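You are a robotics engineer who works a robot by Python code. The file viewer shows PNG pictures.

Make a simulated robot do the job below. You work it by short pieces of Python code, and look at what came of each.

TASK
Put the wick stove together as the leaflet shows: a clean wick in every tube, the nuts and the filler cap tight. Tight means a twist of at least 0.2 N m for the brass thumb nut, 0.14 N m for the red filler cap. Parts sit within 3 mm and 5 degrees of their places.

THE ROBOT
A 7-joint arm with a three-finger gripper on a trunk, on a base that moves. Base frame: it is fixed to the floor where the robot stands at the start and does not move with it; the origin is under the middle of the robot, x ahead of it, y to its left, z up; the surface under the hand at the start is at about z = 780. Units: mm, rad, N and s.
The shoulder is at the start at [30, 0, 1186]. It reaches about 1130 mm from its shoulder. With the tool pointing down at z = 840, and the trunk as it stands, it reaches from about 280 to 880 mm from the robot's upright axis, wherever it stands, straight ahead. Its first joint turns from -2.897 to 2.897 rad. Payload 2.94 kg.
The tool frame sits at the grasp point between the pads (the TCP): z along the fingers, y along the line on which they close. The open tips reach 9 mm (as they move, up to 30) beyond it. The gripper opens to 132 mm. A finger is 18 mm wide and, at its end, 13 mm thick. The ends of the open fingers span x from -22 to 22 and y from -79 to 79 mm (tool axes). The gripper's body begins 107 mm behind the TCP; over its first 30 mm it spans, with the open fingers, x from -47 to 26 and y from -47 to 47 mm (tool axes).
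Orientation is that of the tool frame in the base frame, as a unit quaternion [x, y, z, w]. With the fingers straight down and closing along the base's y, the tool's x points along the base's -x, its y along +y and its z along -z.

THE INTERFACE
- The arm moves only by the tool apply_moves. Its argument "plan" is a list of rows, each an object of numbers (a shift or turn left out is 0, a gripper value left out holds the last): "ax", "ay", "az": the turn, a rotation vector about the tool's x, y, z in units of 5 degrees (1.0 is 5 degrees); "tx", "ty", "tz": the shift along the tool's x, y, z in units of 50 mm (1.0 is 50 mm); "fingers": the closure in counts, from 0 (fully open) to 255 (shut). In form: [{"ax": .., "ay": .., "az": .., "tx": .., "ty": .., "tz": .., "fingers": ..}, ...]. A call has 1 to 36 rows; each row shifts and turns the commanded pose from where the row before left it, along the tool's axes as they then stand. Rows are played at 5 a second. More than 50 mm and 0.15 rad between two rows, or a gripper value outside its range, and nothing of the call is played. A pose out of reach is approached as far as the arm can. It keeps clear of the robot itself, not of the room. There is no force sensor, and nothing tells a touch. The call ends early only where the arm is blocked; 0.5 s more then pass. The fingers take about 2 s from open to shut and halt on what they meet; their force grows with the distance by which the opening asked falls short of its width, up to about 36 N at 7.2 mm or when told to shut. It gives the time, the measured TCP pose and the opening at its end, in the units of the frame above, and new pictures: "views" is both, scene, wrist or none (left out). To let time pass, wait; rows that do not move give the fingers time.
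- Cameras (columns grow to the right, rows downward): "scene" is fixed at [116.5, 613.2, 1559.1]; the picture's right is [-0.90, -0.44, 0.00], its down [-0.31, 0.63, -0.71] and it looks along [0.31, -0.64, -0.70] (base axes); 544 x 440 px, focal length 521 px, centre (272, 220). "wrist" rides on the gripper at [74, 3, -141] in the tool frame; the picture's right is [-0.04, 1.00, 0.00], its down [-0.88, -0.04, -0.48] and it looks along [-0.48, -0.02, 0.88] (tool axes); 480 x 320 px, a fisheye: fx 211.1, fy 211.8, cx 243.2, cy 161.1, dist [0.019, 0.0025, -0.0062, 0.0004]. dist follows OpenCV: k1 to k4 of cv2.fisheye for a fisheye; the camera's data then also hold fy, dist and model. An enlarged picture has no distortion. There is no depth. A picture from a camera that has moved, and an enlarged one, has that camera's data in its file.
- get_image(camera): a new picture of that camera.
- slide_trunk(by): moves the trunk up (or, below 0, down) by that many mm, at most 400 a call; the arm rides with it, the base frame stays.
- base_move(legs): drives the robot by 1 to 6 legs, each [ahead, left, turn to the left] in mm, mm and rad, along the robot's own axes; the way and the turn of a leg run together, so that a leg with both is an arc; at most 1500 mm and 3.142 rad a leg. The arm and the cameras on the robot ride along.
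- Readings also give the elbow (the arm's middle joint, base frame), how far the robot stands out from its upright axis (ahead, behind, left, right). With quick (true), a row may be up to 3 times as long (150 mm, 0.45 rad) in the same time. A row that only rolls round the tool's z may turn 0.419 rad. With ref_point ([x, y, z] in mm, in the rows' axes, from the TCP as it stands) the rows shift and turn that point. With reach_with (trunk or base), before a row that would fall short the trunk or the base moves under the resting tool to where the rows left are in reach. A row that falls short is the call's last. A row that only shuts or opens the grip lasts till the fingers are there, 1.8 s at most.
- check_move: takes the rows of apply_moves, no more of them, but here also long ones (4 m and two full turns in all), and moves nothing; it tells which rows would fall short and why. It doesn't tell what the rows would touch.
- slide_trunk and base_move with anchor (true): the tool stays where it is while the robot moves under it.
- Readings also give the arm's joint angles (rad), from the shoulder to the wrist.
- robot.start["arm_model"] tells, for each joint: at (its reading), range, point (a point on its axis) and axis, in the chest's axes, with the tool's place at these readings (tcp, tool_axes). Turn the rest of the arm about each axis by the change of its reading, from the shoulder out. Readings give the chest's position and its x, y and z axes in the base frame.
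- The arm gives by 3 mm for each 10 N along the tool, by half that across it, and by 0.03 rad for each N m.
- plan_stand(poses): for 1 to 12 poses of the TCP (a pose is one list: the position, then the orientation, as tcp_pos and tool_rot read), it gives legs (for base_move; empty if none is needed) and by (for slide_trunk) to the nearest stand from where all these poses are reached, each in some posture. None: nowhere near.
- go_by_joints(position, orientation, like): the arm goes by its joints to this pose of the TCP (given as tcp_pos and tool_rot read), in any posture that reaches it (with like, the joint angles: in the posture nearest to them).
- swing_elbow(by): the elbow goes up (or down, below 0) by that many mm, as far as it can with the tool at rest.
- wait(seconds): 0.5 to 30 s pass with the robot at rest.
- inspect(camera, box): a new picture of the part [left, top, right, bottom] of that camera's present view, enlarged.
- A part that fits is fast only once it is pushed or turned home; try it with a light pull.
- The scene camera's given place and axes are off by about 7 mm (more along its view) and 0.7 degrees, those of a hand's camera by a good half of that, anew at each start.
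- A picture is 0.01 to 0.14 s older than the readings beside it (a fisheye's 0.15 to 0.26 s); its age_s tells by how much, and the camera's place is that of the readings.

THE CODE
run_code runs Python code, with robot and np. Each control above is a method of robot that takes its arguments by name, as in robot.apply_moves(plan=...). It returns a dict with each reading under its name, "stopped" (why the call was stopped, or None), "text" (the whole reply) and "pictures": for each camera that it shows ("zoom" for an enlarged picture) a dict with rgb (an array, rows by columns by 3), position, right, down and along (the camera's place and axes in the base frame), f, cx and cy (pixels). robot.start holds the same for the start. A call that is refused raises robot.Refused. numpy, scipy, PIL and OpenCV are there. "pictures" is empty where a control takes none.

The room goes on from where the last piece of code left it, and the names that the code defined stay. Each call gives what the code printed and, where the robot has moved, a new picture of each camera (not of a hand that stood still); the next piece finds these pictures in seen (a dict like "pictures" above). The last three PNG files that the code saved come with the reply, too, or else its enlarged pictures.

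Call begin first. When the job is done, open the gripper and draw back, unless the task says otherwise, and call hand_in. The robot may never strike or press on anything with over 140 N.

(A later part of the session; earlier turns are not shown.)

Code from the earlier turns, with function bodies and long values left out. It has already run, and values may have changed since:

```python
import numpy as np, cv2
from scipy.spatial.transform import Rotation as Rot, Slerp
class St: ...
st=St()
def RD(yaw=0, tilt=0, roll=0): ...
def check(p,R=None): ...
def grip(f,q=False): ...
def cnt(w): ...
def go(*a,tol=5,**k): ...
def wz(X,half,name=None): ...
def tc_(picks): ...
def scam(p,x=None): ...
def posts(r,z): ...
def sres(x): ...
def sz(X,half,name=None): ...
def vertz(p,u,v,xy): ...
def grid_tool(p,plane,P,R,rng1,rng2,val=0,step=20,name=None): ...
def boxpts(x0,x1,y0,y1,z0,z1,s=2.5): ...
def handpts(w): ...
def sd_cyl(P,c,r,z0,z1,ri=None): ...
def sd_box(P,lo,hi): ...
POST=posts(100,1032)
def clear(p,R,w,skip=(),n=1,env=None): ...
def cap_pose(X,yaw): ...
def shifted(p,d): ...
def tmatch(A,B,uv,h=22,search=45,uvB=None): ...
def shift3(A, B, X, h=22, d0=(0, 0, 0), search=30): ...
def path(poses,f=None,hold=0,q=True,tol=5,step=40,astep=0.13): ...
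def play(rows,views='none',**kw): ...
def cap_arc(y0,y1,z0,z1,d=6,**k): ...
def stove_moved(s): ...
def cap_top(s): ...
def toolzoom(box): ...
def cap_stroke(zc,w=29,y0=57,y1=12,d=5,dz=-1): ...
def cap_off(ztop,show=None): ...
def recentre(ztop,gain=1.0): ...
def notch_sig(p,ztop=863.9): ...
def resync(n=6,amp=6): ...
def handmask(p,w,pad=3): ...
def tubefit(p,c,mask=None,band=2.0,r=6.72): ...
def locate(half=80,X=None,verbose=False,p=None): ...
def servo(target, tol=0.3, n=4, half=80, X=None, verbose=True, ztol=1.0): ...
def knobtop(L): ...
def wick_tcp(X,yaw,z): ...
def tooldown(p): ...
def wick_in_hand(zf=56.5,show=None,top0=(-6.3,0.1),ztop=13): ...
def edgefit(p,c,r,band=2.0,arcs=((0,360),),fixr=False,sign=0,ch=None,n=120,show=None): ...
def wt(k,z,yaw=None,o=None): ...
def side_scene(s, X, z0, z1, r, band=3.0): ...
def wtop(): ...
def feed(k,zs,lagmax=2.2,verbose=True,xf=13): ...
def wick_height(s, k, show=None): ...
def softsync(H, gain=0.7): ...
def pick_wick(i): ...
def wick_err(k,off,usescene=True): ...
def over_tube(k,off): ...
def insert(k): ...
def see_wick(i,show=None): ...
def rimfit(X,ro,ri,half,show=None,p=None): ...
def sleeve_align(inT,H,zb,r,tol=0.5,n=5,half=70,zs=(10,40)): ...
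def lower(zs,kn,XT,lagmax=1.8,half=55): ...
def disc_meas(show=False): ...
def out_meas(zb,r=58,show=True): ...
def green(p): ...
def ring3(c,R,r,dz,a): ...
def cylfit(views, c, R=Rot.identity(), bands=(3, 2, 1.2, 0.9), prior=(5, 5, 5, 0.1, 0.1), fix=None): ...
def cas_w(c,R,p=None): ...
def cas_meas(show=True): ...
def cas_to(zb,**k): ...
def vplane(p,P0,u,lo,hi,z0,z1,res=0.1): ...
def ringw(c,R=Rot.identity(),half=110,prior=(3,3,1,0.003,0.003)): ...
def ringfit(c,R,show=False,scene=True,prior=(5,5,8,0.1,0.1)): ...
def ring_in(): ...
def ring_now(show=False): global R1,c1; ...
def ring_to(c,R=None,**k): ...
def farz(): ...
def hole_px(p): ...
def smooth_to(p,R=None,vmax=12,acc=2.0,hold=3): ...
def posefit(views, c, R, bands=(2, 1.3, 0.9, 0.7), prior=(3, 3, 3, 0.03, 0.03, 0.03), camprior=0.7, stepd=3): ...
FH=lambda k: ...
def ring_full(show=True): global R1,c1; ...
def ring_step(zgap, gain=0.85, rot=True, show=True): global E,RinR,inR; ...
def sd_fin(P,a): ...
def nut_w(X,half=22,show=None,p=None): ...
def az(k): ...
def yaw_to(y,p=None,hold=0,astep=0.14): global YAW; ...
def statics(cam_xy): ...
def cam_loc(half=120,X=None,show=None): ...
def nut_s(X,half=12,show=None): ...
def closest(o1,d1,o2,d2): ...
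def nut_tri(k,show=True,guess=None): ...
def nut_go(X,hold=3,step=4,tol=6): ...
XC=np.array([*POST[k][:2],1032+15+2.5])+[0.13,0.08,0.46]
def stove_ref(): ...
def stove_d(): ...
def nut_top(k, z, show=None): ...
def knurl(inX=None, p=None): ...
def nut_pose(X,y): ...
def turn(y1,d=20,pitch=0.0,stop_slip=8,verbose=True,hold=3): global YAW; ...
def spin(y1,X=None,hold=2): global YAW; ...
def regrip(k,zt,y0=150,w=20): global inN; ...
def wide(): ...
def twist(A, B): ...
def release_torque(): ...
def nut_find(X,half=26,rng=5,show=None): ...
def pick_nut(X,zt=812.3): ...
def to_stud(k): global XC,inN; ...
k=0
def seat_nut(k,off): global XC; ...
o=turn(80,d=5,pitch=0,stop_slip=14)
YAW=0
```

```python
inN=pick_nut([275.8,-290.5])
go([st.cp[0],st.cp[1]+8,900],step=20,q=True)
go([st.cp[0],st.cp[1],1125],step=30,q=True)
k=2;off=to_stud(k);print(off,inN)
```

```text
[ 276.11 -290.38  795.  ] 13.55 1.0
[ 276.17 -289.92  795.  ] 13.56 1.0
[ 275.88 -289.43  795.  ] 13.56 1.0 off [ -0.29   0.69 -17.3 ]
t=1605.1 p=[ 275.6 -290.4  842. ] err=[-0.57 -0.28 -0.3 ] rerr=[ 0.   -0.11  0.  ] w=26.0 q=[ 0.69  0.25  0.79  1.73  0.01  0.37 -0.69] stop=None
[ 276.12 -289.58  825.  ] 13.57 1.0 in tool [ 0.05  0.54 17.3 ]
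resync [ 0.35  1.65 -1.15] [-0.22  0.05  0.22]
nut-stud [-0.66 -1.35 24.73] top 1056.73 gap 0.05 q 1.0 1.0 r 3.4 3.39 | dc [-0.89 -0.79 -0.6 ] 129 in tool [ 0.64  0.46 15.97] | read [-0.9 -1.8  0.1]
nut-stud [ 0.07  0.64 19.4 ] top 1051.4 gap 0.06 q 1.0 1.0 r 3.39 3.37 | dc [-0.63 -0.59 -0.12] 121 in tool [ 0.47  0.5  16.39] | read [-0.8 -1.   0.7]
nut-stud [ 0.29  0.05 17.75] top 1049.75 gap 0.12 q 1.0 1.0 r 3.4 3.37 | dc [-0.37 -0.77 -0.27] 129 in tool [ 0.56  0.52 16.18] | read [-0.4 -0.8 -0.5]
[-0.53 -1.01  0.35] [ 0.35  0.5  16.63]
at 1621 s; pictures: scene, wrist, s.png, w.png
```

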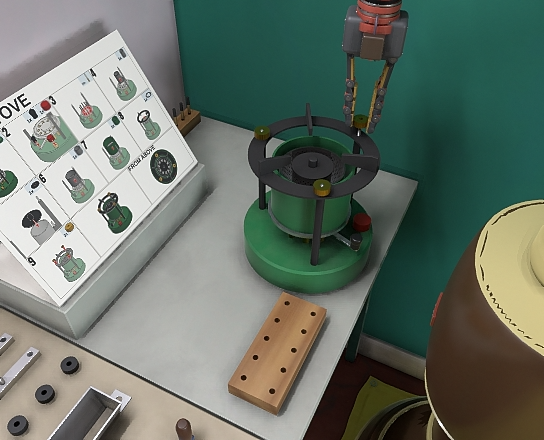

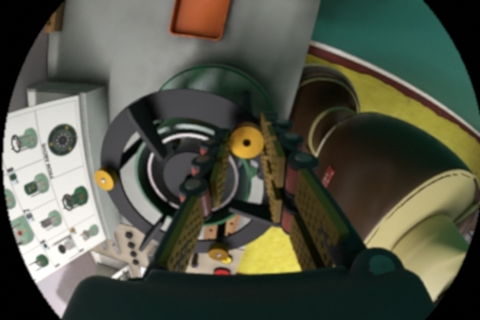

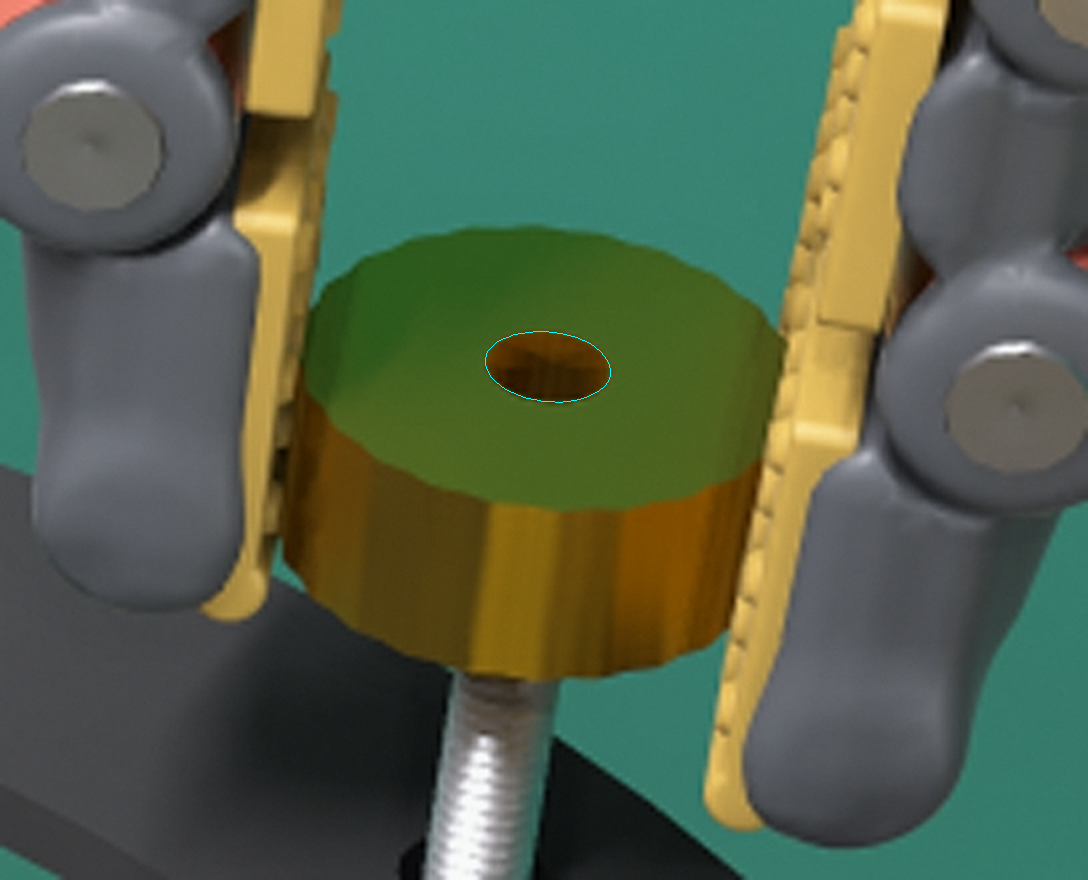

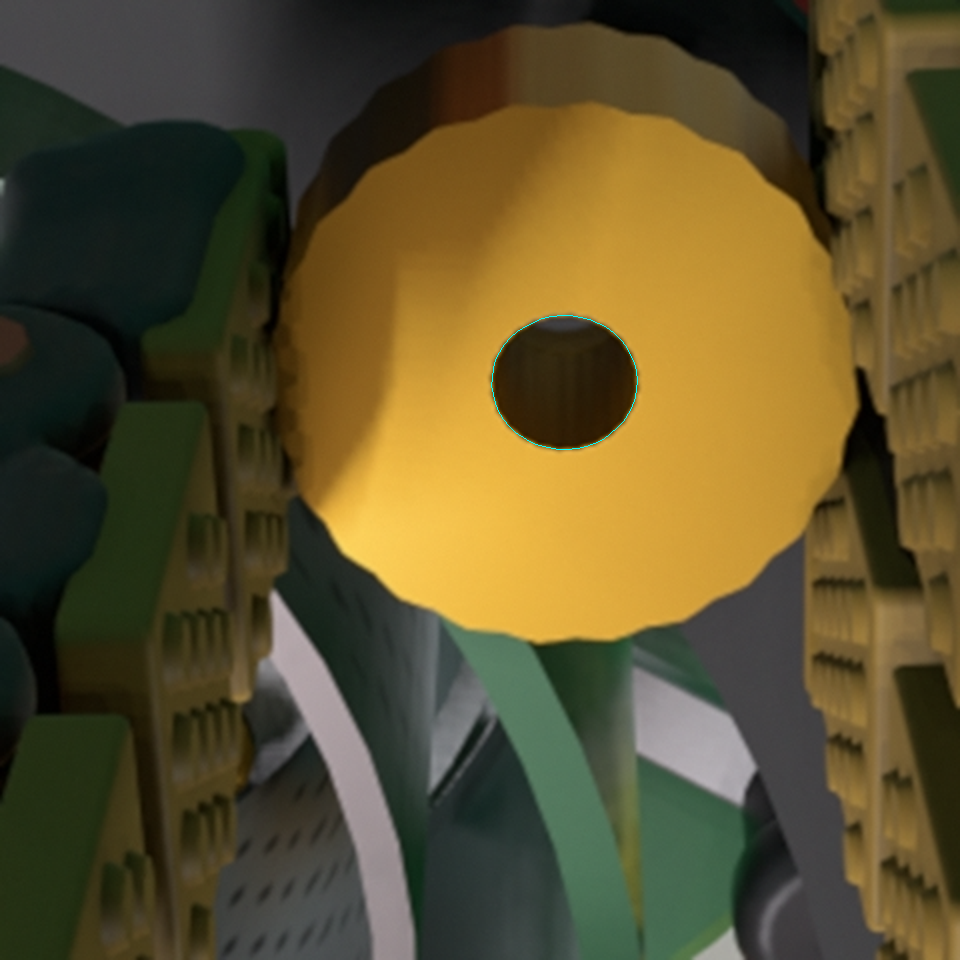

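```python
off=np.array([-0.45,-0.75,0.1])
zt=seat_nut(k,off)
if 1033<zt<1034.7:
    XC[2]=1032.6
    print(turn(az(k)-180,d=30,pitch=1.0));print(nut_top(k,1033.4,'s.png'))
pw=wz(st.cp+st.cR.apply(inN),22,'w.png')
```

```text
1046 (1046.5, -0.25, 0.9) [-0.5 -0.1 -0.5]
1043.5 (1043.52, -0.05, 0.84) [-0.4 -0.3  0.1]
1041 (1041.33, -0.1, 0.88) [ 0.2 -0.1 -0.6]
1038 (1037.46, 0.1, 0.88) [-0.2  0.4 -1.1]
1035.5 (1035.42, -0.21, 0.96) [ 0.6 -0.4 -1.1]
1033.8 (1034.03, 0.11, 0.96) [-1.   0.9  1.1]
1032.3 (1034.02, 0.1, 0.96) [-1.   0.8  2.6]
[(0.02, 0.11, 1.0), (0.02, 0.05, 0.96), (-0.07, 0.07, 1.0)]
 yaw   74.5 slip   0.5 amp 0.14 lag -0.17 read [-0.9  0.6  2.2] in [ 0.13  0.59 16.63] stove 0.07 w 25.8 q7 -1.66
 yaw   44.5 slip   0.1 amp 0.13 lag -0.18 read [ 0.3 -0.7  0.7] in [ 0.16  0.57 16.63] stove 0.07 w 25.8 q7 -1.131
 yaw   14.5 slip   0.5 amp 0.16 lag -0.00 read [ 0.2 -0.7  0.7] in [ 0.11  0.52 16.63] stove 0.07 w 25.8 q7 -0.606
 yaw  -15.5 slip   1.0 amp 0.16 lag  0.00 read [-0.9  0.4  0.6] in [-0.03  0.7  16.63] stove 0.07 w 25.8 q7 -0.093
 yaw  -45.5 slip   1.0 amp 0.16 lag -0.02 read [-1.   0.5  0.6] in [-0.05  0.71 16.63] stove 0.07 w 25.8 q7 0.438
 yaw  -75.5 slip   1.1 amp 0.17 lag  0.06 read [ 0.7 -1.   0.1] in [ 0.01  0.65 16.63] stove 0.07 w 25.8 q7 0.962
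(None, np.float64(1.1115805427110734))
(1033.52, 0.13, 0.96)
at 1637 s; pictures: scene, wrist, s.png, w.png
```

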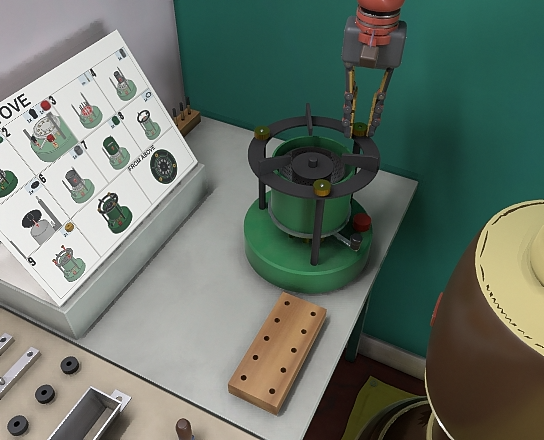

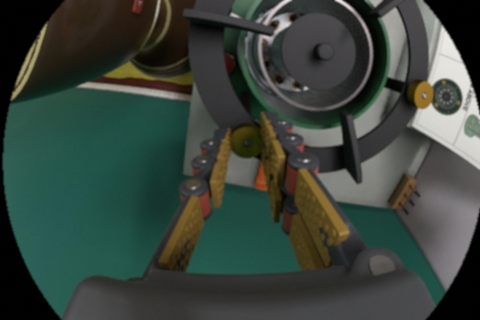

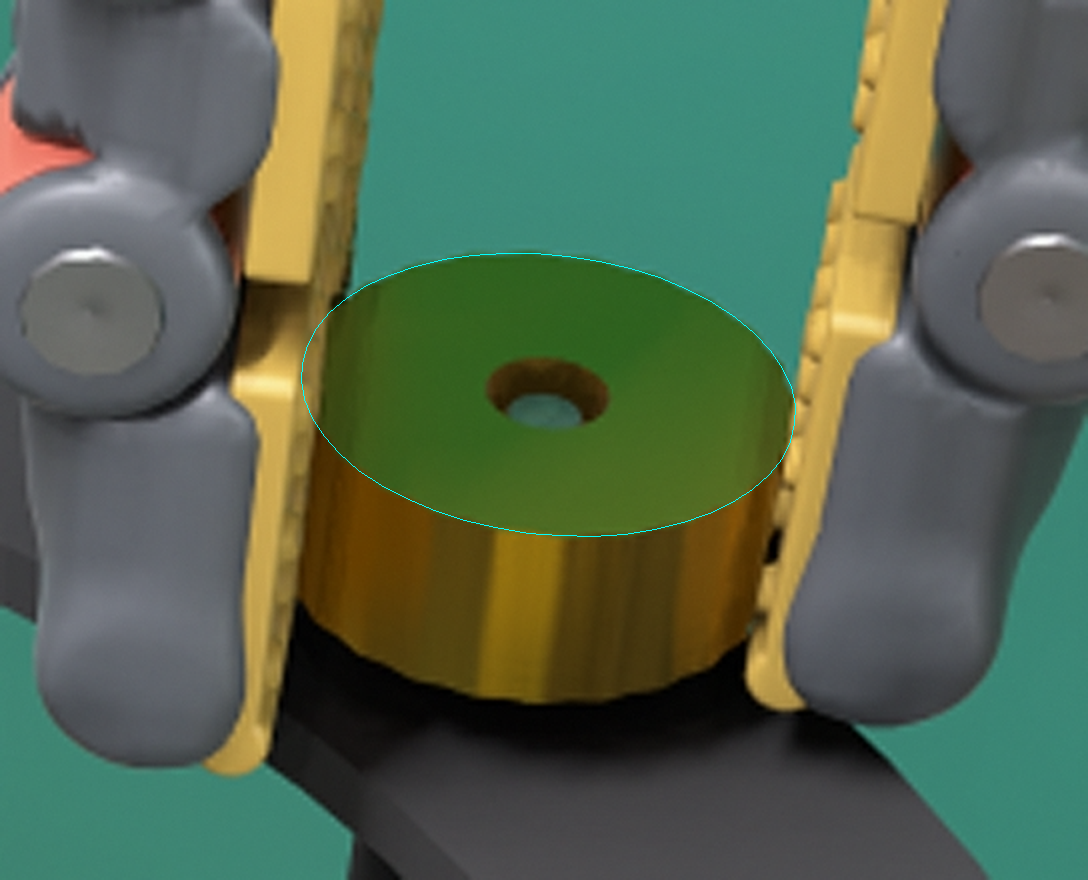

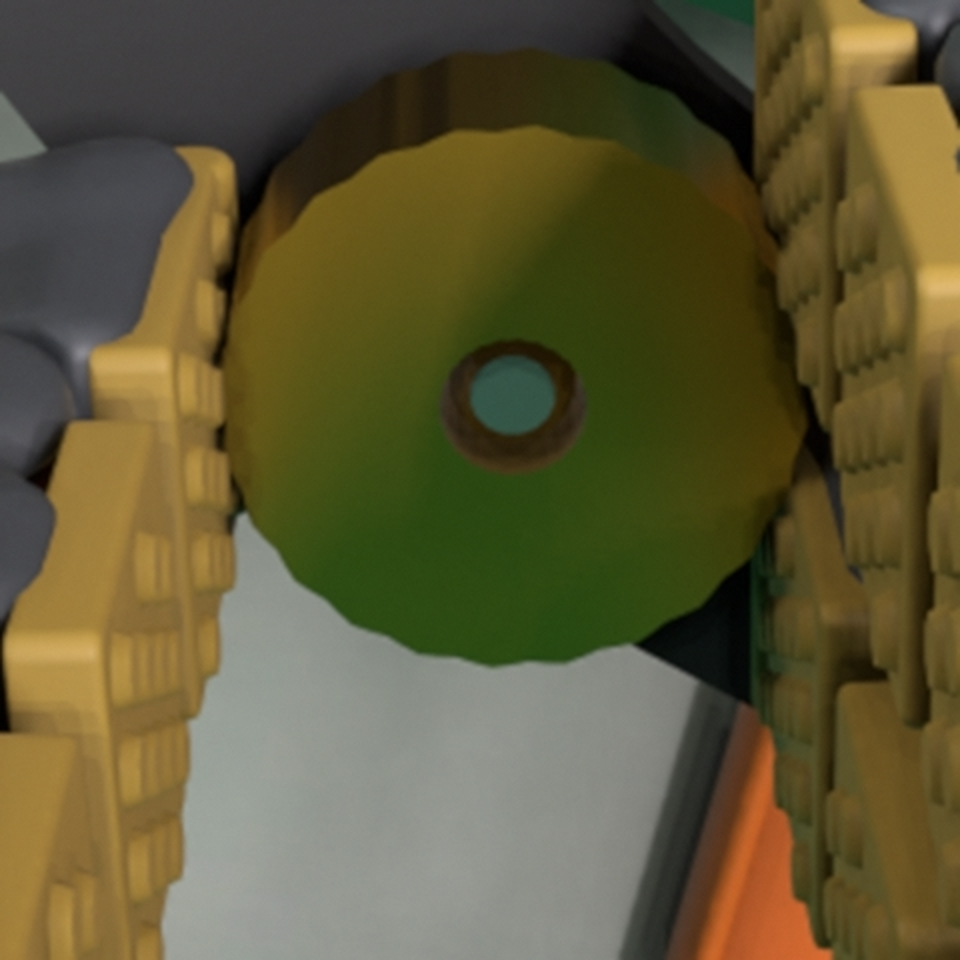

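```python
def regrip(k,zt,y0=135,w=20):
    global inN,YAW
    XC[2]=zt+0.4;nut_go(XC,hold=0);grip(cnt(35),q=True)
    inN=np.array([0,0.2,17.3]);XC[:2]=POST[k][:2];nut_go(XC,hold=0)
    spin(az(k),hold=3);o=nut_top(k,zt);zt=o[0] if o[2]>0.5 else zt
    ds=[];er=[];ep=[]
    for j in range(3):
        XC[2]=zt+0.3+(2-j)*1.5;nut_go(XC);dc,inl=cam_loc();ds.append(dc if sum(i[0] for i in inl)>90 else st.p-st.cp);er.append((st.R*st.cR.inv()).as_rotvec())
    dc=np.mean(ds,0);st.cp=st.cp+0.8*dc;er=np.mean(er,0);st.cR=Rot.from_rotvec(0.8*er)*st.cR
    XC[2]=zt+0.3;R=RD(YAW);go(XC-R.apply(inN),R,q=True);spin(y0,hold=3)
    ph,amp,it,p=knurl();e=st.cR.apply((it-inN)*[1,1,0])
    if np.linalg.norm(e)>0.6: XC[:2]+=0.5*e[:2];nut_go(XC)
    grip(cnt(w),q=True);play([{'tx':0}]*2)
    print('regrip: top',o,'dc',dc.round(2),'rot',np.degrees(er).round(2),'seen',it.round(2),'then',knurl()[2].round(2),'w',st.w,'lag0',np.degrees((st.R*st.cR.inv()).as_rotvec())[2].round(2))
    return zt
XC[2]=1033.0
print(turn(-165,d=22.5,pitch=1.0,verbose=False))
zt=1033.27
for j in range(2):
    zt=regrip(k,zt);XC[2]-=0.5
    o=turn(-165,d=20,pitch=1.0,verbose=False,stop_slip=4);print(o,YAW,(st.p-st.cp).round(1),stove_d());zt-=0.83
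    if o[0]: break
pw=wz(st.cp+st.cR.apply(inN),22,'w.png')
```

```text
(None, np.float64(0.14977517182029487))
regrip: top (1033.29, 0.1, 0.96) dc [-0.46  1.23 -0.84] rot [ 0.07  0.09 -0.1 ] seen [ 0.13  0.16 17.3 ] then [-0.65  0.51 17.3 ] w 25.5 lag0 -0.28
(None, np.float64(0.18345223961648216)) -165.0 [ 0.2  1.1 -0.6] [(0.01, 0.11, 1.0), (0.01, 0.04, 0.96), (-0.08, 0.05, 1.0)]
regrip: top (1032.44, 0.11, 0.96) dc [ 0.7   0.38 -0.71] rot [ 0.07  0.09 -0.92] seen [-0.38 -0.43 17.3 ] then [ 0.73  0.01 17.3 ] w 25.4 lag0 0.08
(None, np.float64(0.7092545210233583)) -165.0 [-1.1 -0.6  0.5] [(0.02, 0.11, 1.0), (0.02, 0.04, 0.96), (-0.09, 0.05, 1.0)]
at 1732 s; pictures: scene, wrist, w.png
```

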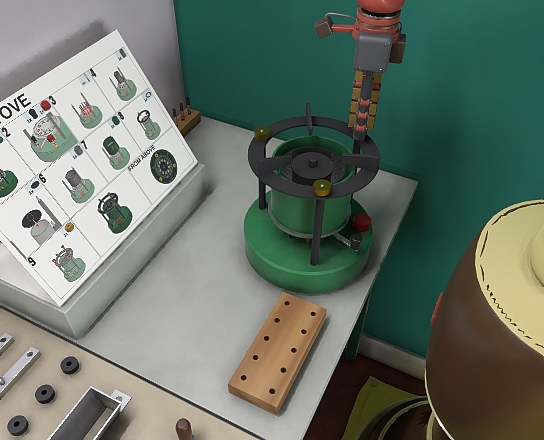

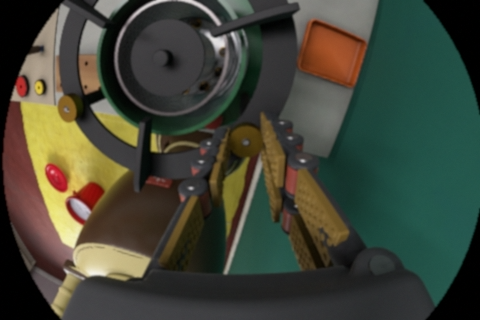

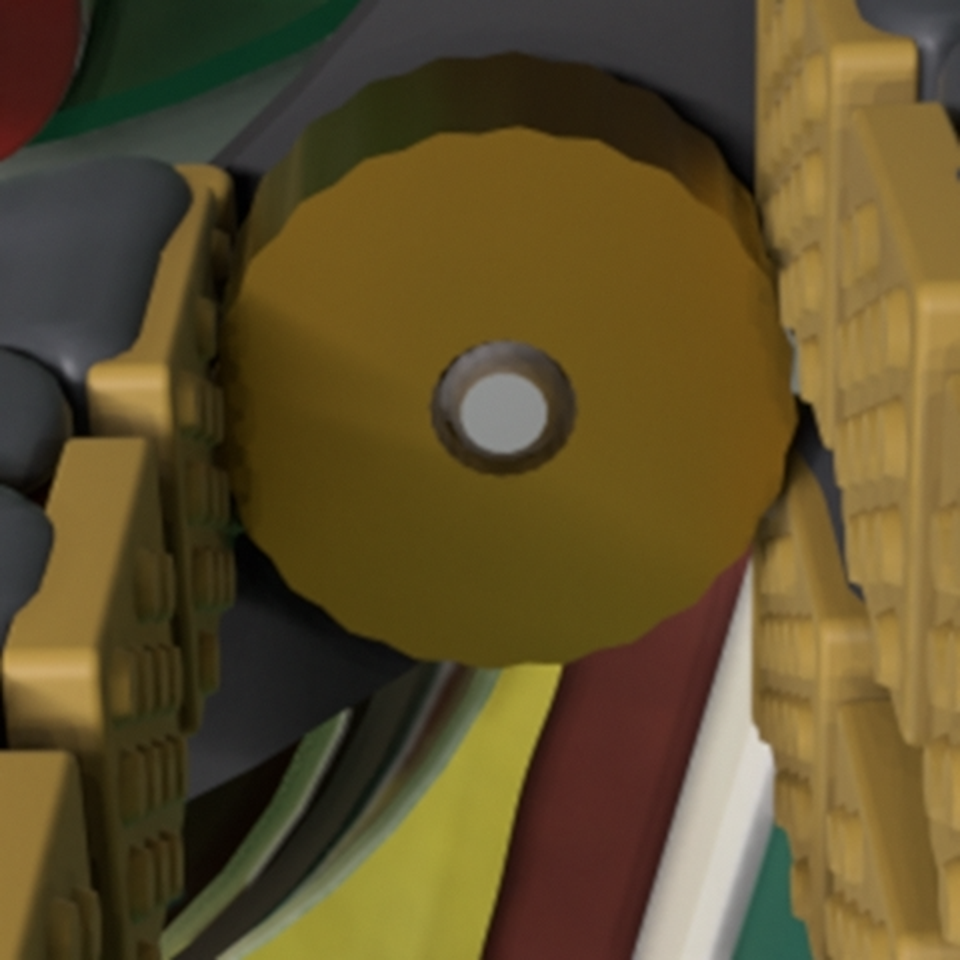

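```python
zt=regrip(k,zt,w=8);XC[2]-=0.5
o=turn(-65,d=20,pitch=1.0,verbose=False,stop_slip=4);print(o,YAW)
o=turn(-170,d=5,pitch=0.3,stop_slip=24);print(o,YAW)
release_torque()
pw=wz(st.cp+st.cR.apply(inN),22,'w.png')
```

```text
regrip: top (1031.6, 0.12, 0.96) dc [-0.68 -0.25 -1.09] rot [ 0.02 -0.16 -0.1 ] seen [-0.27  0.03 17.3 ] then [-0.07  0.4  17.3 ] w 25.7 lag0 -0.39
(None, np.float64(0.35257012124766707)) -65.0
 yaw  -70.0 slip  -0.1 amp 0.15 lag -0.37 read [-0.7 -0.2  0.7] in [-0.14  0.59 17.3 ] stove 0.10 w 25.7 q7 0.871
 yaw  -75.0 slip  -0.5 amp 0.14 lag -0.37 read [-0.7 -0.2  0.7] in [-0.12  0.59 17.3 ] stove 0.10 w 25.7 q7 0.96
 yaw  -80.0 slip   0.2 amp 0.15 lag -0.02 read [-0.7 -0.3  0.7] in [-0.12  0.56 17.3 ] stove 0.10 w 25.7 q7 1.04
 yaw  -85.0 slip   0.2 amp 0.15 lag -0.22 read [-0.6 -0.3  0.7] in [-0.11  0.57 17.3 ] stove 0.10 w 25.7 q7 1.126
 yaw  -90.0 slip   0.3 amp 0.16 lag -0.16 read [0.2 0.6 1.1] in [-0.19  0.6  17.3 ] stove 0.10 w 25.7 q7 1.216
 yaw  -95.0 slip   0.4 amp 0.16 lag -0.11 read [0.3 0.7 1.1] in [-0.16  0.56 17.3 ] stove 0.10 w 25.7 q7 1.306
 yaw -100.0 slip   0.6 amp 0.15 lag -0.23 read [0.2 0.7 1.1] in [-0.2   0.57 17.3 ] stove 0.10 w 25.7 q7 1.393
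 yaw -105.0 slip   1.1 amp 0.16 lag -0.11 read [0.2 0.8 1.1] in [-0.19  0.56 17.3 ] stove 0.10 w 25.7 q7 1.475
 yaw -110.0 slip   1.7 amp 0.15 lag -0.11 read [0.3 0.9 1.1] in [-0.35  0.58 17.3 ] stove 0.10 w 25.7 q7 1.566
 yaw -115.0 slip   1.7 amp 0.15 lag -0.22 read [0.3 0.9 1. ] in [-0.33  0.59 17.3 ] stove 0.10 w 25.7 q7 1.656
 yaw -120.0 slip   2.1 amp 0.16 lag  0.10 read [0.4 0.9 1.1] in [-0.37  0.56 17.3 ] stove 0.10 w 25.7 q7 1.738
 yaw -125.0 slip   4.4 amp 0.17 lag -0.08 read [0.6 1.  1. ] in [-0.57  0.43 17.3 ] stove 0.10 w 25.7 q7 1.822
 yaw -130.0 slip   7.6 amp 0.16 lag -0.05 read [ 1.5 -0.2  0.5] in [-0.79  0.21 17.3 ] stove 0.10 w 25.7 q7 1.911
 yaw -135.0 slip   8.4 amp 0.15 lag  0.18 read [ 1.6 -0.3  0.5] in [-0.78  0.17 17.3 ] stove 0.10 w 25.7 q7 1.991
 yaw -140.0 slip   8.6 amp 0.16 lag -0.12 read [ 1.7 -0.4  0.5] in [-0.85  0.09 17.3 ] stove 0.10 w 25.7 q7 2.086
 yaw -145.0 slip   9.4 amp 0.15 lag -0.09 read [ 1.7 -0.6  0.5] in [-0.76  0.14 17.3 ] stove 0.10 w 25.7 q7 2.176
 yaw -150.0 slip   9.8 amp 0.16 lag  0.02 read [ 1.7 -0.6  0.5] in [-0.67  0.14 17.3 ] stove 0.10 w 25.7 q7 2.262
 yaw -155.0 slip  10.2 amp 0.17 lag  0.07 read [ 1.6 -0.8  0.5] in [-0.66  0.08 17.3 ] stove 0.10 w 25.7 q7 2.344
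 yaw -160.0 slip  10.3 amp 0.16 lag  0.15 read [ 1.6 -0.8  0.4] in [-0.68  0.06 17.3 ] stove 0.10 w 25.7 q7 2.428
 yaw -165.0 slip  10.9 amp 0.16 lag  0.06 read [-1.   0.2 -0.1] in [-0.59  0.03 17.3 ] stove 0.10 w 25.7 q7 2.517
 yaw -170.0 slip  11.5 amp 0.16 lag  0.21 read [-0.9  0.2 -0.1] in [-0.61  0.03 17.3 ] stove 0.10 w 25.7 q7 2.602
(None, np.float64(11.503799469415133)) -170.0
spring back (array([-0.1 ,  0.18, -0.51]), array([ 0.15, -1.  , -0.32]), 131, 0.141) reading [ 0.23  0.02 -0.69] -> 0.29 N m; rib phase 6.4 -> 6.3
at 1790 s; pictures: scene, wrist, w.png
```

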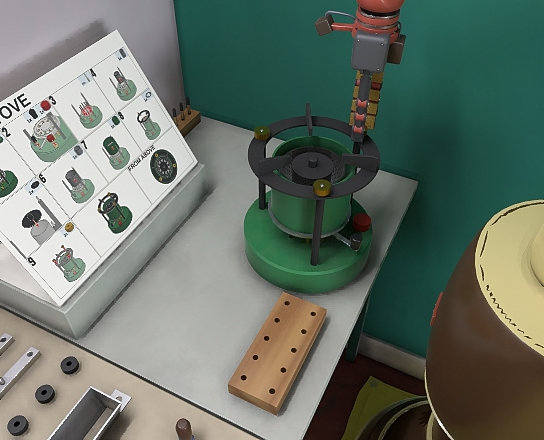

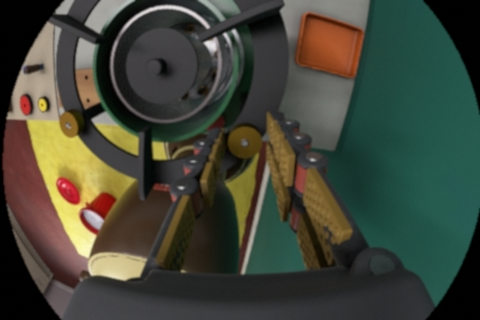

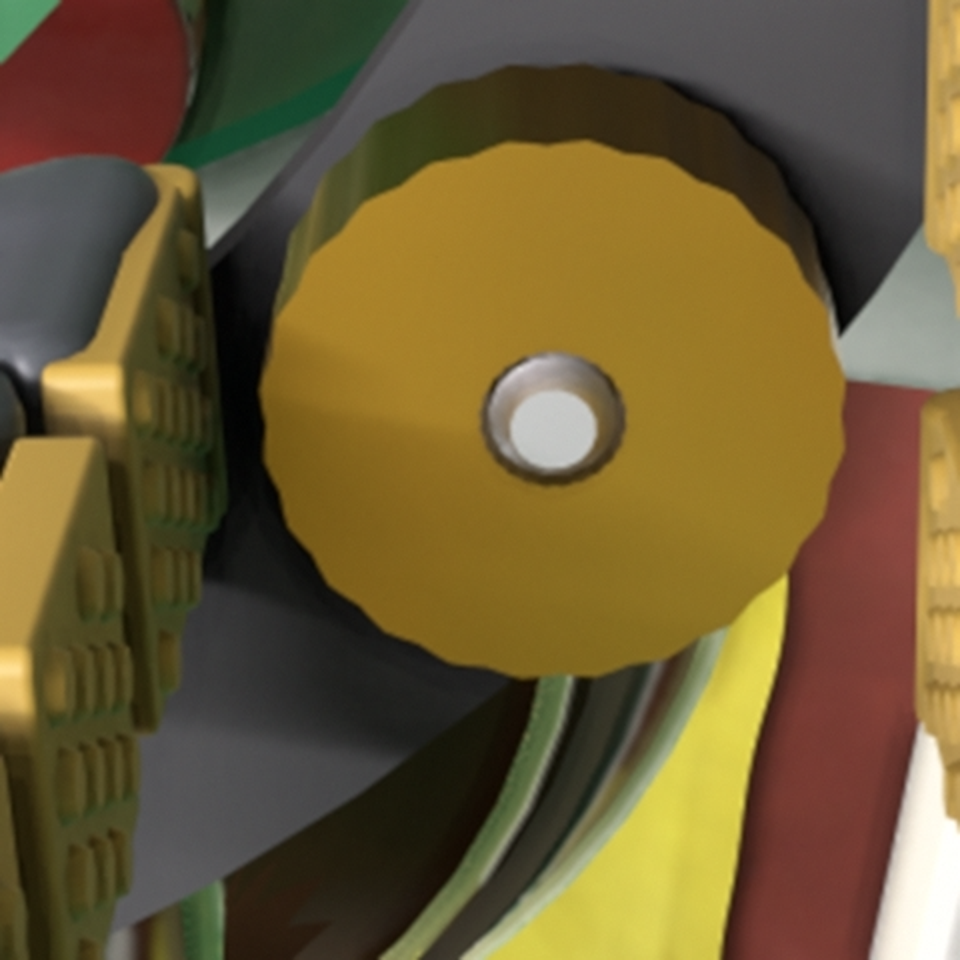

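```python
zt=regrip(k,1031.0,y0=130,w=8)
o=turn(60,d=5,pitch=0,stop_slip=22);print(o,YAW)
release_torque()
spin(az(k),hold=3);print(nut_top(k,1031,'s.png'))
```

```text
regrip: top (1030.98, 0.12, 0.94) dc [-0.33 -0.19 -0.37] rot [-0.14 -0.18 -0.26] seen [-0.56  0.33 17.3 ] then [ 0.19  0.63 17.3 ] w 25.7 lag0 0.2
 yaw  125.0 slip   4.7 amp 0.15 lag  0.38 read [ 0.4 -0.7  1.3] in [-0.52  0.41 17.3 ] stove 0.10 w 25.7 q7 -2.548
 yaw  120.0 slip   9.2 amp 0.16 lag  0.25 read [ 0.5  0.2 -0.8] in [-0.67  0.18 17.3 ] stove 0.10 w 25.7 q7 -2.454
 yaw  115.0 slip  12.4 amp 0.15 lag  0.48 read [ 0.4  0.2 -0.9] in [-0.57  0.05 17.3 ] stove 0.11 w 25.7 q7 -2.367
 yaw  110.0 slip  13.4 amp 0.16 lag  0.36 read [ 0.3  0.  -0.9] in [-0.72  0.01 17.3 ] stove 0.11 w 25.7 q7 -2.286
 yaw  105.0 slip  14.2 amp 0.16 lag  0.69 read [ 0.3  0.1 -0.9] in [-0.69  0.09 17.3 ] stove 0.11 w 25.7 q7 -2.201
 yaw  100.0 slip  14.7 amp 0.15 lag  0.46 read [ 0.2  0.3 -1. ] in [-0.56  0.11 17.3 ] stove 0.11 w 26.3 q7 -2.108
 yaw   95.0 slip  15.2 amp 0.16 lag -0.22 read [ 0.1  0.4 -1. ] in [-0.57  0.08 17.3 ] stove 0.11 w 25.4 q7 -2.012
 yaw   90.0 slip  20.4 amp 0.16 lag  0.57 read [-0.7  0.1 -0.5] in [ 0.53  0.52 17.3 ] stove 0.11 w 25.4 q7 -1.929
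 yaw   85.0 slip  25.0 amp 0.16 lag  0.38 read [-0.6 -0.1 -0.6] in [ 0.39  0.56 17.3 ] stove 0.11 w 25.4 q7 -1.841
('slip', np.float64(24.996486555021107)) 85.0
spring back (array([-0.01,  0.09, -0.06]), array([-0.31,  0.01,  0.18]), 51, 0.057) reading [ 0.01  0.16 -0.  ] -> 0.03 N m; rib phase 1.2 -> 1.1
(1030.97, 0.12, 0.97)
at 1818 s; pictures: scene, wrist, s.png
```

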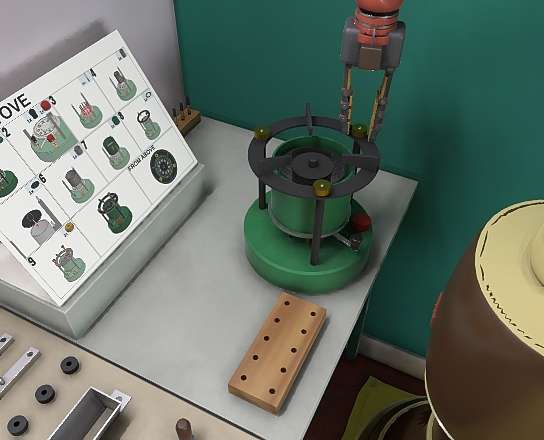

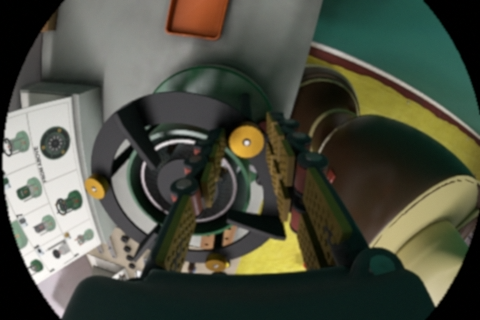

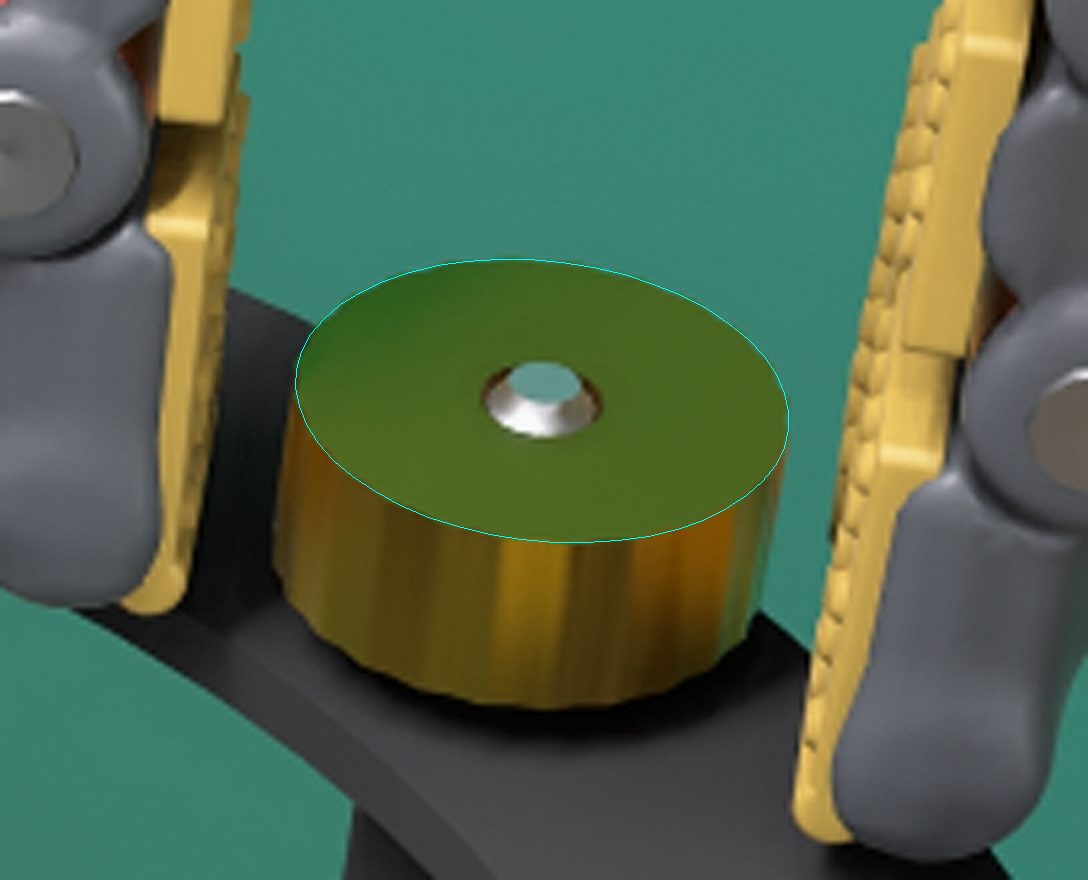

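```python
def retighten(k,adv_goal=20,max_slip=55,y0=135):
    global YAW
    regrip(k,1031.0 if k!=1 else 1030.7,y0=y0,w=8)
    prev=knurl()[0];slip=0;turned=0;log=[]
    while True:
        y=YAW-4;path([nut_pose(XC,y)],hold=3,tol=8);YAW=y;turned+=4
        ph,amp,it,p=knurl();ds=(ph-prev+5.5)%15-5.5;slip+=ds;prev=ph
        lag=np.degrees((st.R*st.cR.inv()).as_rotvec())[2]
        print(f' yaw {y:6.1f} phase {ph:5.1f} slip {slip:5.1f} nut advanced {turned-slip:5.1f} lag {lag:5.2f} in {it.round(2)} w {st.w}')
        if turned-slip>adv_goal or slip>max_slip: break
    print(stove_d());T=release_torque();spin(az(k),hold=3);print(nut_top(k,1031,'s.png'));return T
def goto_nut(kk):
    global k,XC,inN
    k=kk;go([st.cp[0],st.cp[1],1110],step=15,q=True)
    yaw_to(az(k),[*POST[k][:2],1110]);go(st.cp,RD(YAW),q=True);resync()
    inN=np.array([0,0.2,17.3]);XC=np.array([*POST[k][:2],1052.]);nut_go(XC,step=15)
    dc,inl=cam_loc();print('dc',dc,sum(i[0] for i in inl));st.cp=st.cp+0.7*dc
    XC[2]=1031.5;nut_go(XC)
goto_nut(1)
retighten(1)
```

```text
resync [-0.2   0.66  0.93] [ 0.11 -0.2   0.07]
dc [0.48 0.38 0.01] 282
regrip: top (1030.74, 0.01, 1.0) dc [ 0.05  0.19 -0.4 ] rot [-0.08  0.48  0.12] seen [-0.4   0.32 17.3 ] then [-0.2  0.4 17.3] w 25.6 lag0 0.08
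 yaw  131.0 phase  -7.1 slip   3.6 nut advanced   0.4 lag  0.33 in [-0.78  0.3  17.3 ] w 25.6
 yaw  127.0 phase  -4.6 slip   6.1 nut advanced   1.9 lag  0.28 in [-1.    0.18 17.3 ] w 25.6
 yaw  123.0 phase  -4.0 slip   6.7 nut advanced   5.3 lag  0.18 in [-0.94  0.09 17.3 ] w 25.6
 yaw  119.0 phase  -3.7 slip   7.0 nut advanced   9.0 lag  0.33 in [-0.86  0.07 17.3 ] w 25.6
 yaw  115.0 phase  -3.6 slip   7.1 nut advanced  12.9 lag  0.07 in [-0.77  0.13 17.3 ] w 25.6
 yaw  111.0 phase  -2.7 slip   8.0 nut advanced  16.0 lag  0.35 in [-0.79  0.06 17.3 ] w 25.6
 yaw  107.0 phase  -2.3 slip   8.3 nut advanced  19.7 lag  0.15 in [-0.92  0.05 17.3 ] w 25.6
 yaw  103.0 phase  -2.1 slip   8.6 nut advanced  23.4 lag  0.40 in [-0.89  0.05 17.3 ] w 25.6
[(0.01, 0.12, 1.0), (-0.01, -0.04, 0.99), (-0.13, 0.03, 1.0)]
spring back (array([ 0.18, -0.32, -0.57]), array([-0.97, -0.4 , -0.4 ]), 148, 0.191) reading [ 0.06 -0.48 -0.5 ] -> 0.33 N m; rib phase -2.2 -> -2.4
(1030.7, 0.01, 0.97)
at 1847 s; pictures: scene, wrist, s.png
```

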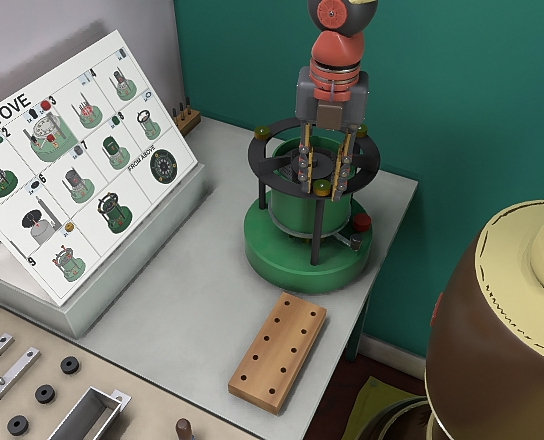

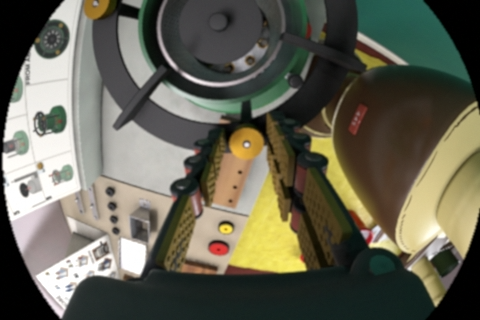

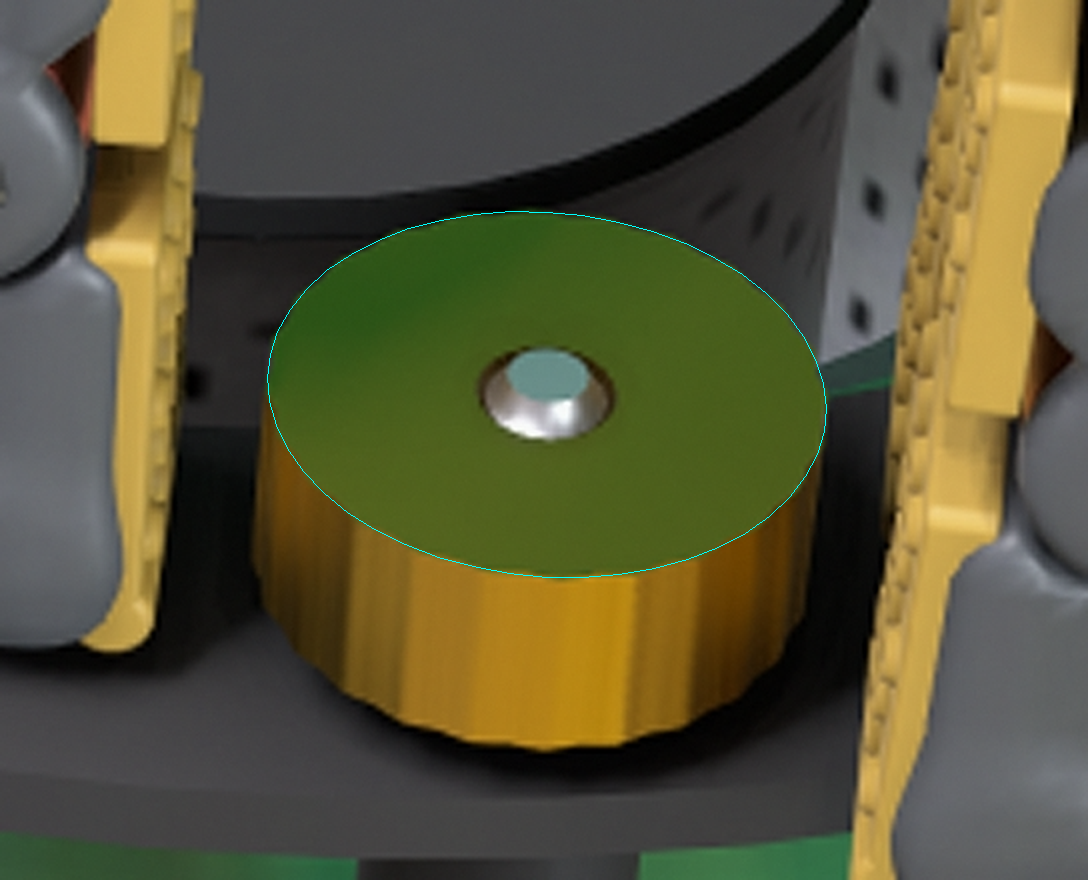

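```python
goto_nut(0)
retighten(0,adv_goal=18)
```

```text
resync [-0.54 -1.17 -0.28] [-0.14 -0.23 -0.16]
dc [0.47 0.53 0.38] 117
regrip: top (1031.02, -0.06, 0.94) dc [-0.23 -0.66 -0.33] rot [ 0.31  0.08 -0.16] seen [ 0.8   0.03 17.3 ] then [-0.47  0.15 17.3 ] w 25.6 lag0 0.23
 yaw  131.0 phase   5.2 slip   1.2 nut advanced   2.8 lag  0.48 in [-0.6  0.1 17.3] w 25.6
 yaw  127.0 phase   5.4 slip   1.5 nut advanced   6.5 lag  0.79 in [-0.59  0.13 17.3 ] w 25.6
 yaw  123.0 phase   5.2 slip   1.2 nut advanced  10.8 lag  0.28 in [-0.62  0.11 17.3 ] w 25.6
 yaw  119.0 phase   5.3 slip   1.4 nut advanced  14.6 lag  0.49 in [-0.59  0.16 17.3 ] w 25.6
 yaw  115.0 phase   5.9 slip   1.9 nut advanced  18.1 lag  0.83 in [-0.62  0.18 17.3 ] w 26.1
[(0.01, 0.13, 1.0), (0.01, 0.03, 0.94), (-0.13, 0.02, 1.0)]
spring back (array([ 0.01,  0.04, -0.56]), array([-0.84,  0.28,  0.59]), 86, 0.075) reading [ 0.06  0.1  -0.41] -> 0.33 N m; rib phase 5.7 -> 5.5
(1030.98, -0.05, 0.94)
at 1873 s; pictures: scene, wrist, s.png
```

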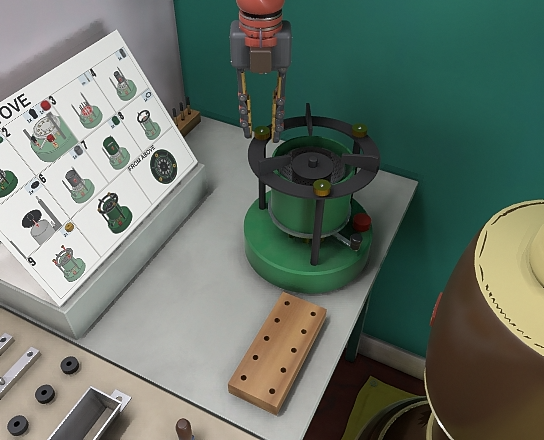

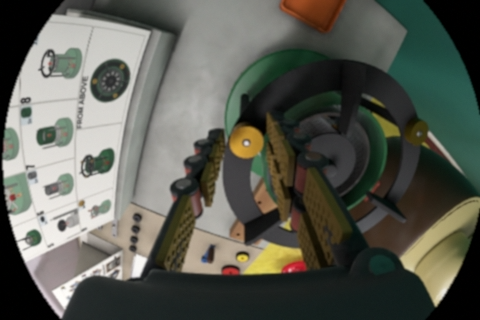

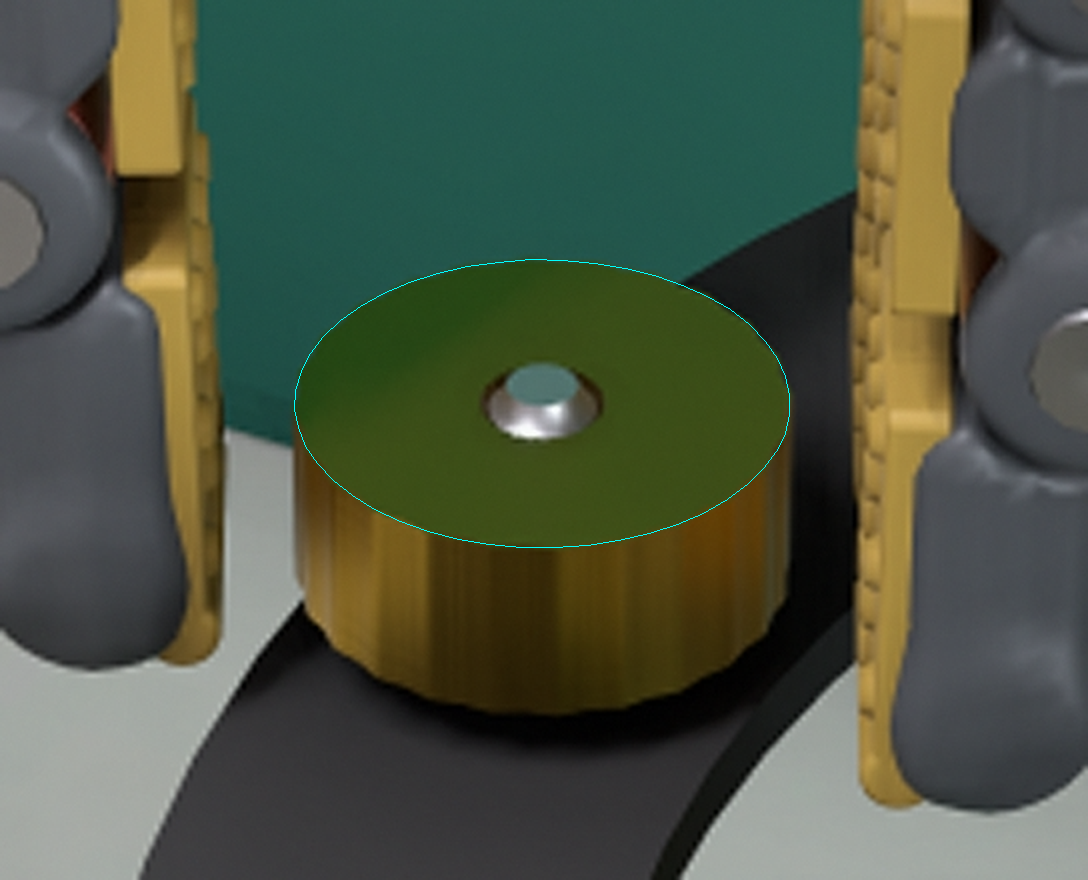

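```python
goto_nut(2)
retighten(2,adv_goal=5,max_slip=50,y0=132)
```

```text
resync [ 0.52 -0.1   0.2 ] [-0.26 -0.09  0.22]
dc [-0.42 -0.31  0.68] 147
regrip: top (1030.96, 0.12, 0.99) dc [-0.45  0.75 -0.41] rot [ 0.3   0.2  -0.35] seen [-0.67  0.02 17.3 ] then [ 0.2   0.11 17.3 ] w 25.9 lag0 -0.05
 yaw  128.0 phase   2.8 slip   3.3 nut advanced   0.7 lag  0.56 in [ 0.6  0.3 17.3] w 25.9
 yaw  124.0 phase   6.8 slip   7.4 nut advanced   0.6 lag  0.56 in [ 0.34  0.55 17.3 ] w 25.9
 yaw  120.0 phase  -4.3 slip  11.2 nut advanced   0.8 lag  0.67 in [ 0.26  0.69 17.3 ] w 25.9
 yaw  116.0 phase  -0.5 slip  15.0 nut advanced   1.0 lag  0.66 in [ 0.05  0.66 17.3 ] w 25.9
 yaw  112.0 phase   3.1 slip  18.7 nut advanced   1.3 lag  0.59 in [-0.11  0.69 17.3 ] w 25.9
 yaw  108.0 phase   7.0 slip  22.6 nut advanced   1.4 lag  0.64 in [-0.31  0.67 17.3 ] w 25.9
 yaw  104.0 phase  -4.4 slip  26.1 nut advanced   1.9 lag  0.54 in [-0.54  0.41 17.3 ] w 25.9
 yaw  100.0 phase  -0.8 slip  29.7 nut advanced   2.3 lag  0.55 in [-0.64  0.33 17.3 ] w 25.9
 yaw   96.0 phase   2.8 slip  33.4 nut advanced   2.6 lag  0.65 in [-0.62  0.06 17.3 ] w 25.9
 yaw   92.0 phase   6.0 slip  36.6 nut advanced   3.4 lag  0.59 in [-0.58  0.06 17.3 ] w 26.0
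 yaw   88.0 phase   7.1 slip  37.7 nut advanced   6.3 lag  0.06 in [-0.51  0.17 17.3 ] w 25.7
[(0.01, 0.12, 1.0), (0.01, 0.0, 0.96), (-0.14, 0.01, 1.0)]
spring back (array([ 0.66, -0.2 , -0.03]), array([ 0.08, -0.68, -0.2 ]), 73, 0.075) reading [ 0.81 -0.18  0.  ] -> 0.02 N m; rib phase 7.3 -> 7.2
(1030.94, 0.13, 0.97)
at 1905 s; pictures: scene, wrist, s.png
```

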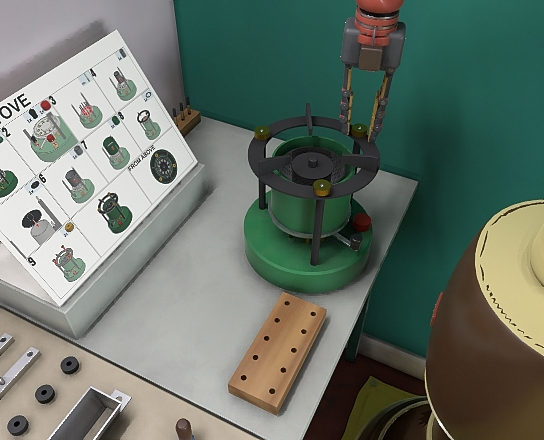

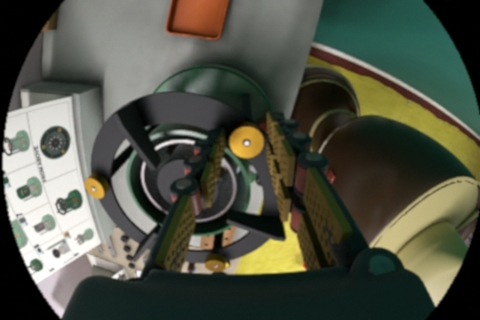

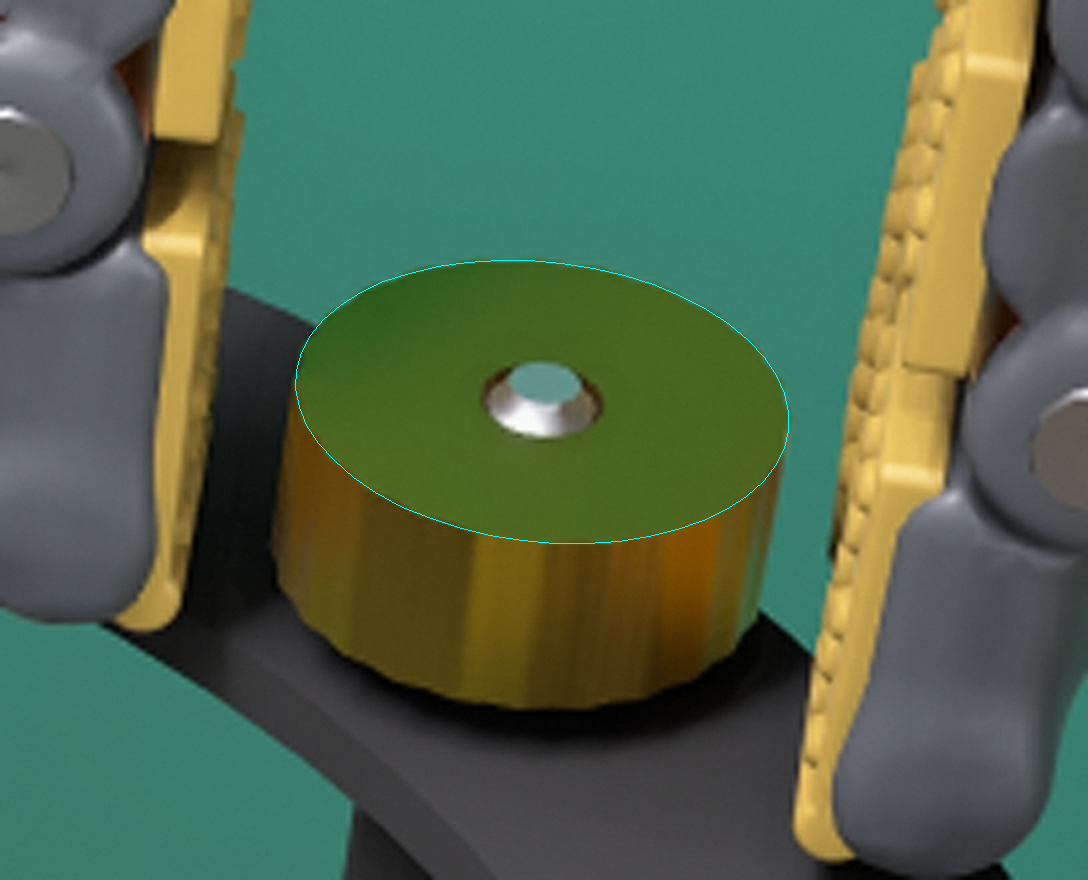

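```python
retighten(2,adv_goal=6,max_slip=5,y0=120)
```

```text
regrip: top (1030.94, 0.13, 0.94) dc [ 0.4  -0.43 -0.33] rot [-0.14 -0.18  0.15] seen [ 0.55  0.19 17.3 ] then [-0.17  0.5  17.3 ] w 25.3 lag0 -0.1
 yaw  116.0 phase  -6.2 slip   3.5 nut advanced   0.5 lag  0.40 in [-0.04  0.67 17.3 ] w 25.3
 yaw  112.0 phase  -2.3 slip   7.4 nut advanced   0.6 lag  0.43 in [-0.15  0.74 17.3 ] w 25.3
[(0.01, 0.12, 1.0), (0.01, -0.0, 0.96), (-0.14, 0.01, 1.0)]
spring back (array([ 0.  ,  0.06, -0.05]), array([-0.19,  0.07,  0.26]), 83, 0.042) reading [0. 0. 0.] -> 0.03 N m; rib phase -2.4 -> -2.4
(1030.94, 0.14, 1.0)
at 1918 s; pictures: scene, wrist, s.png
```

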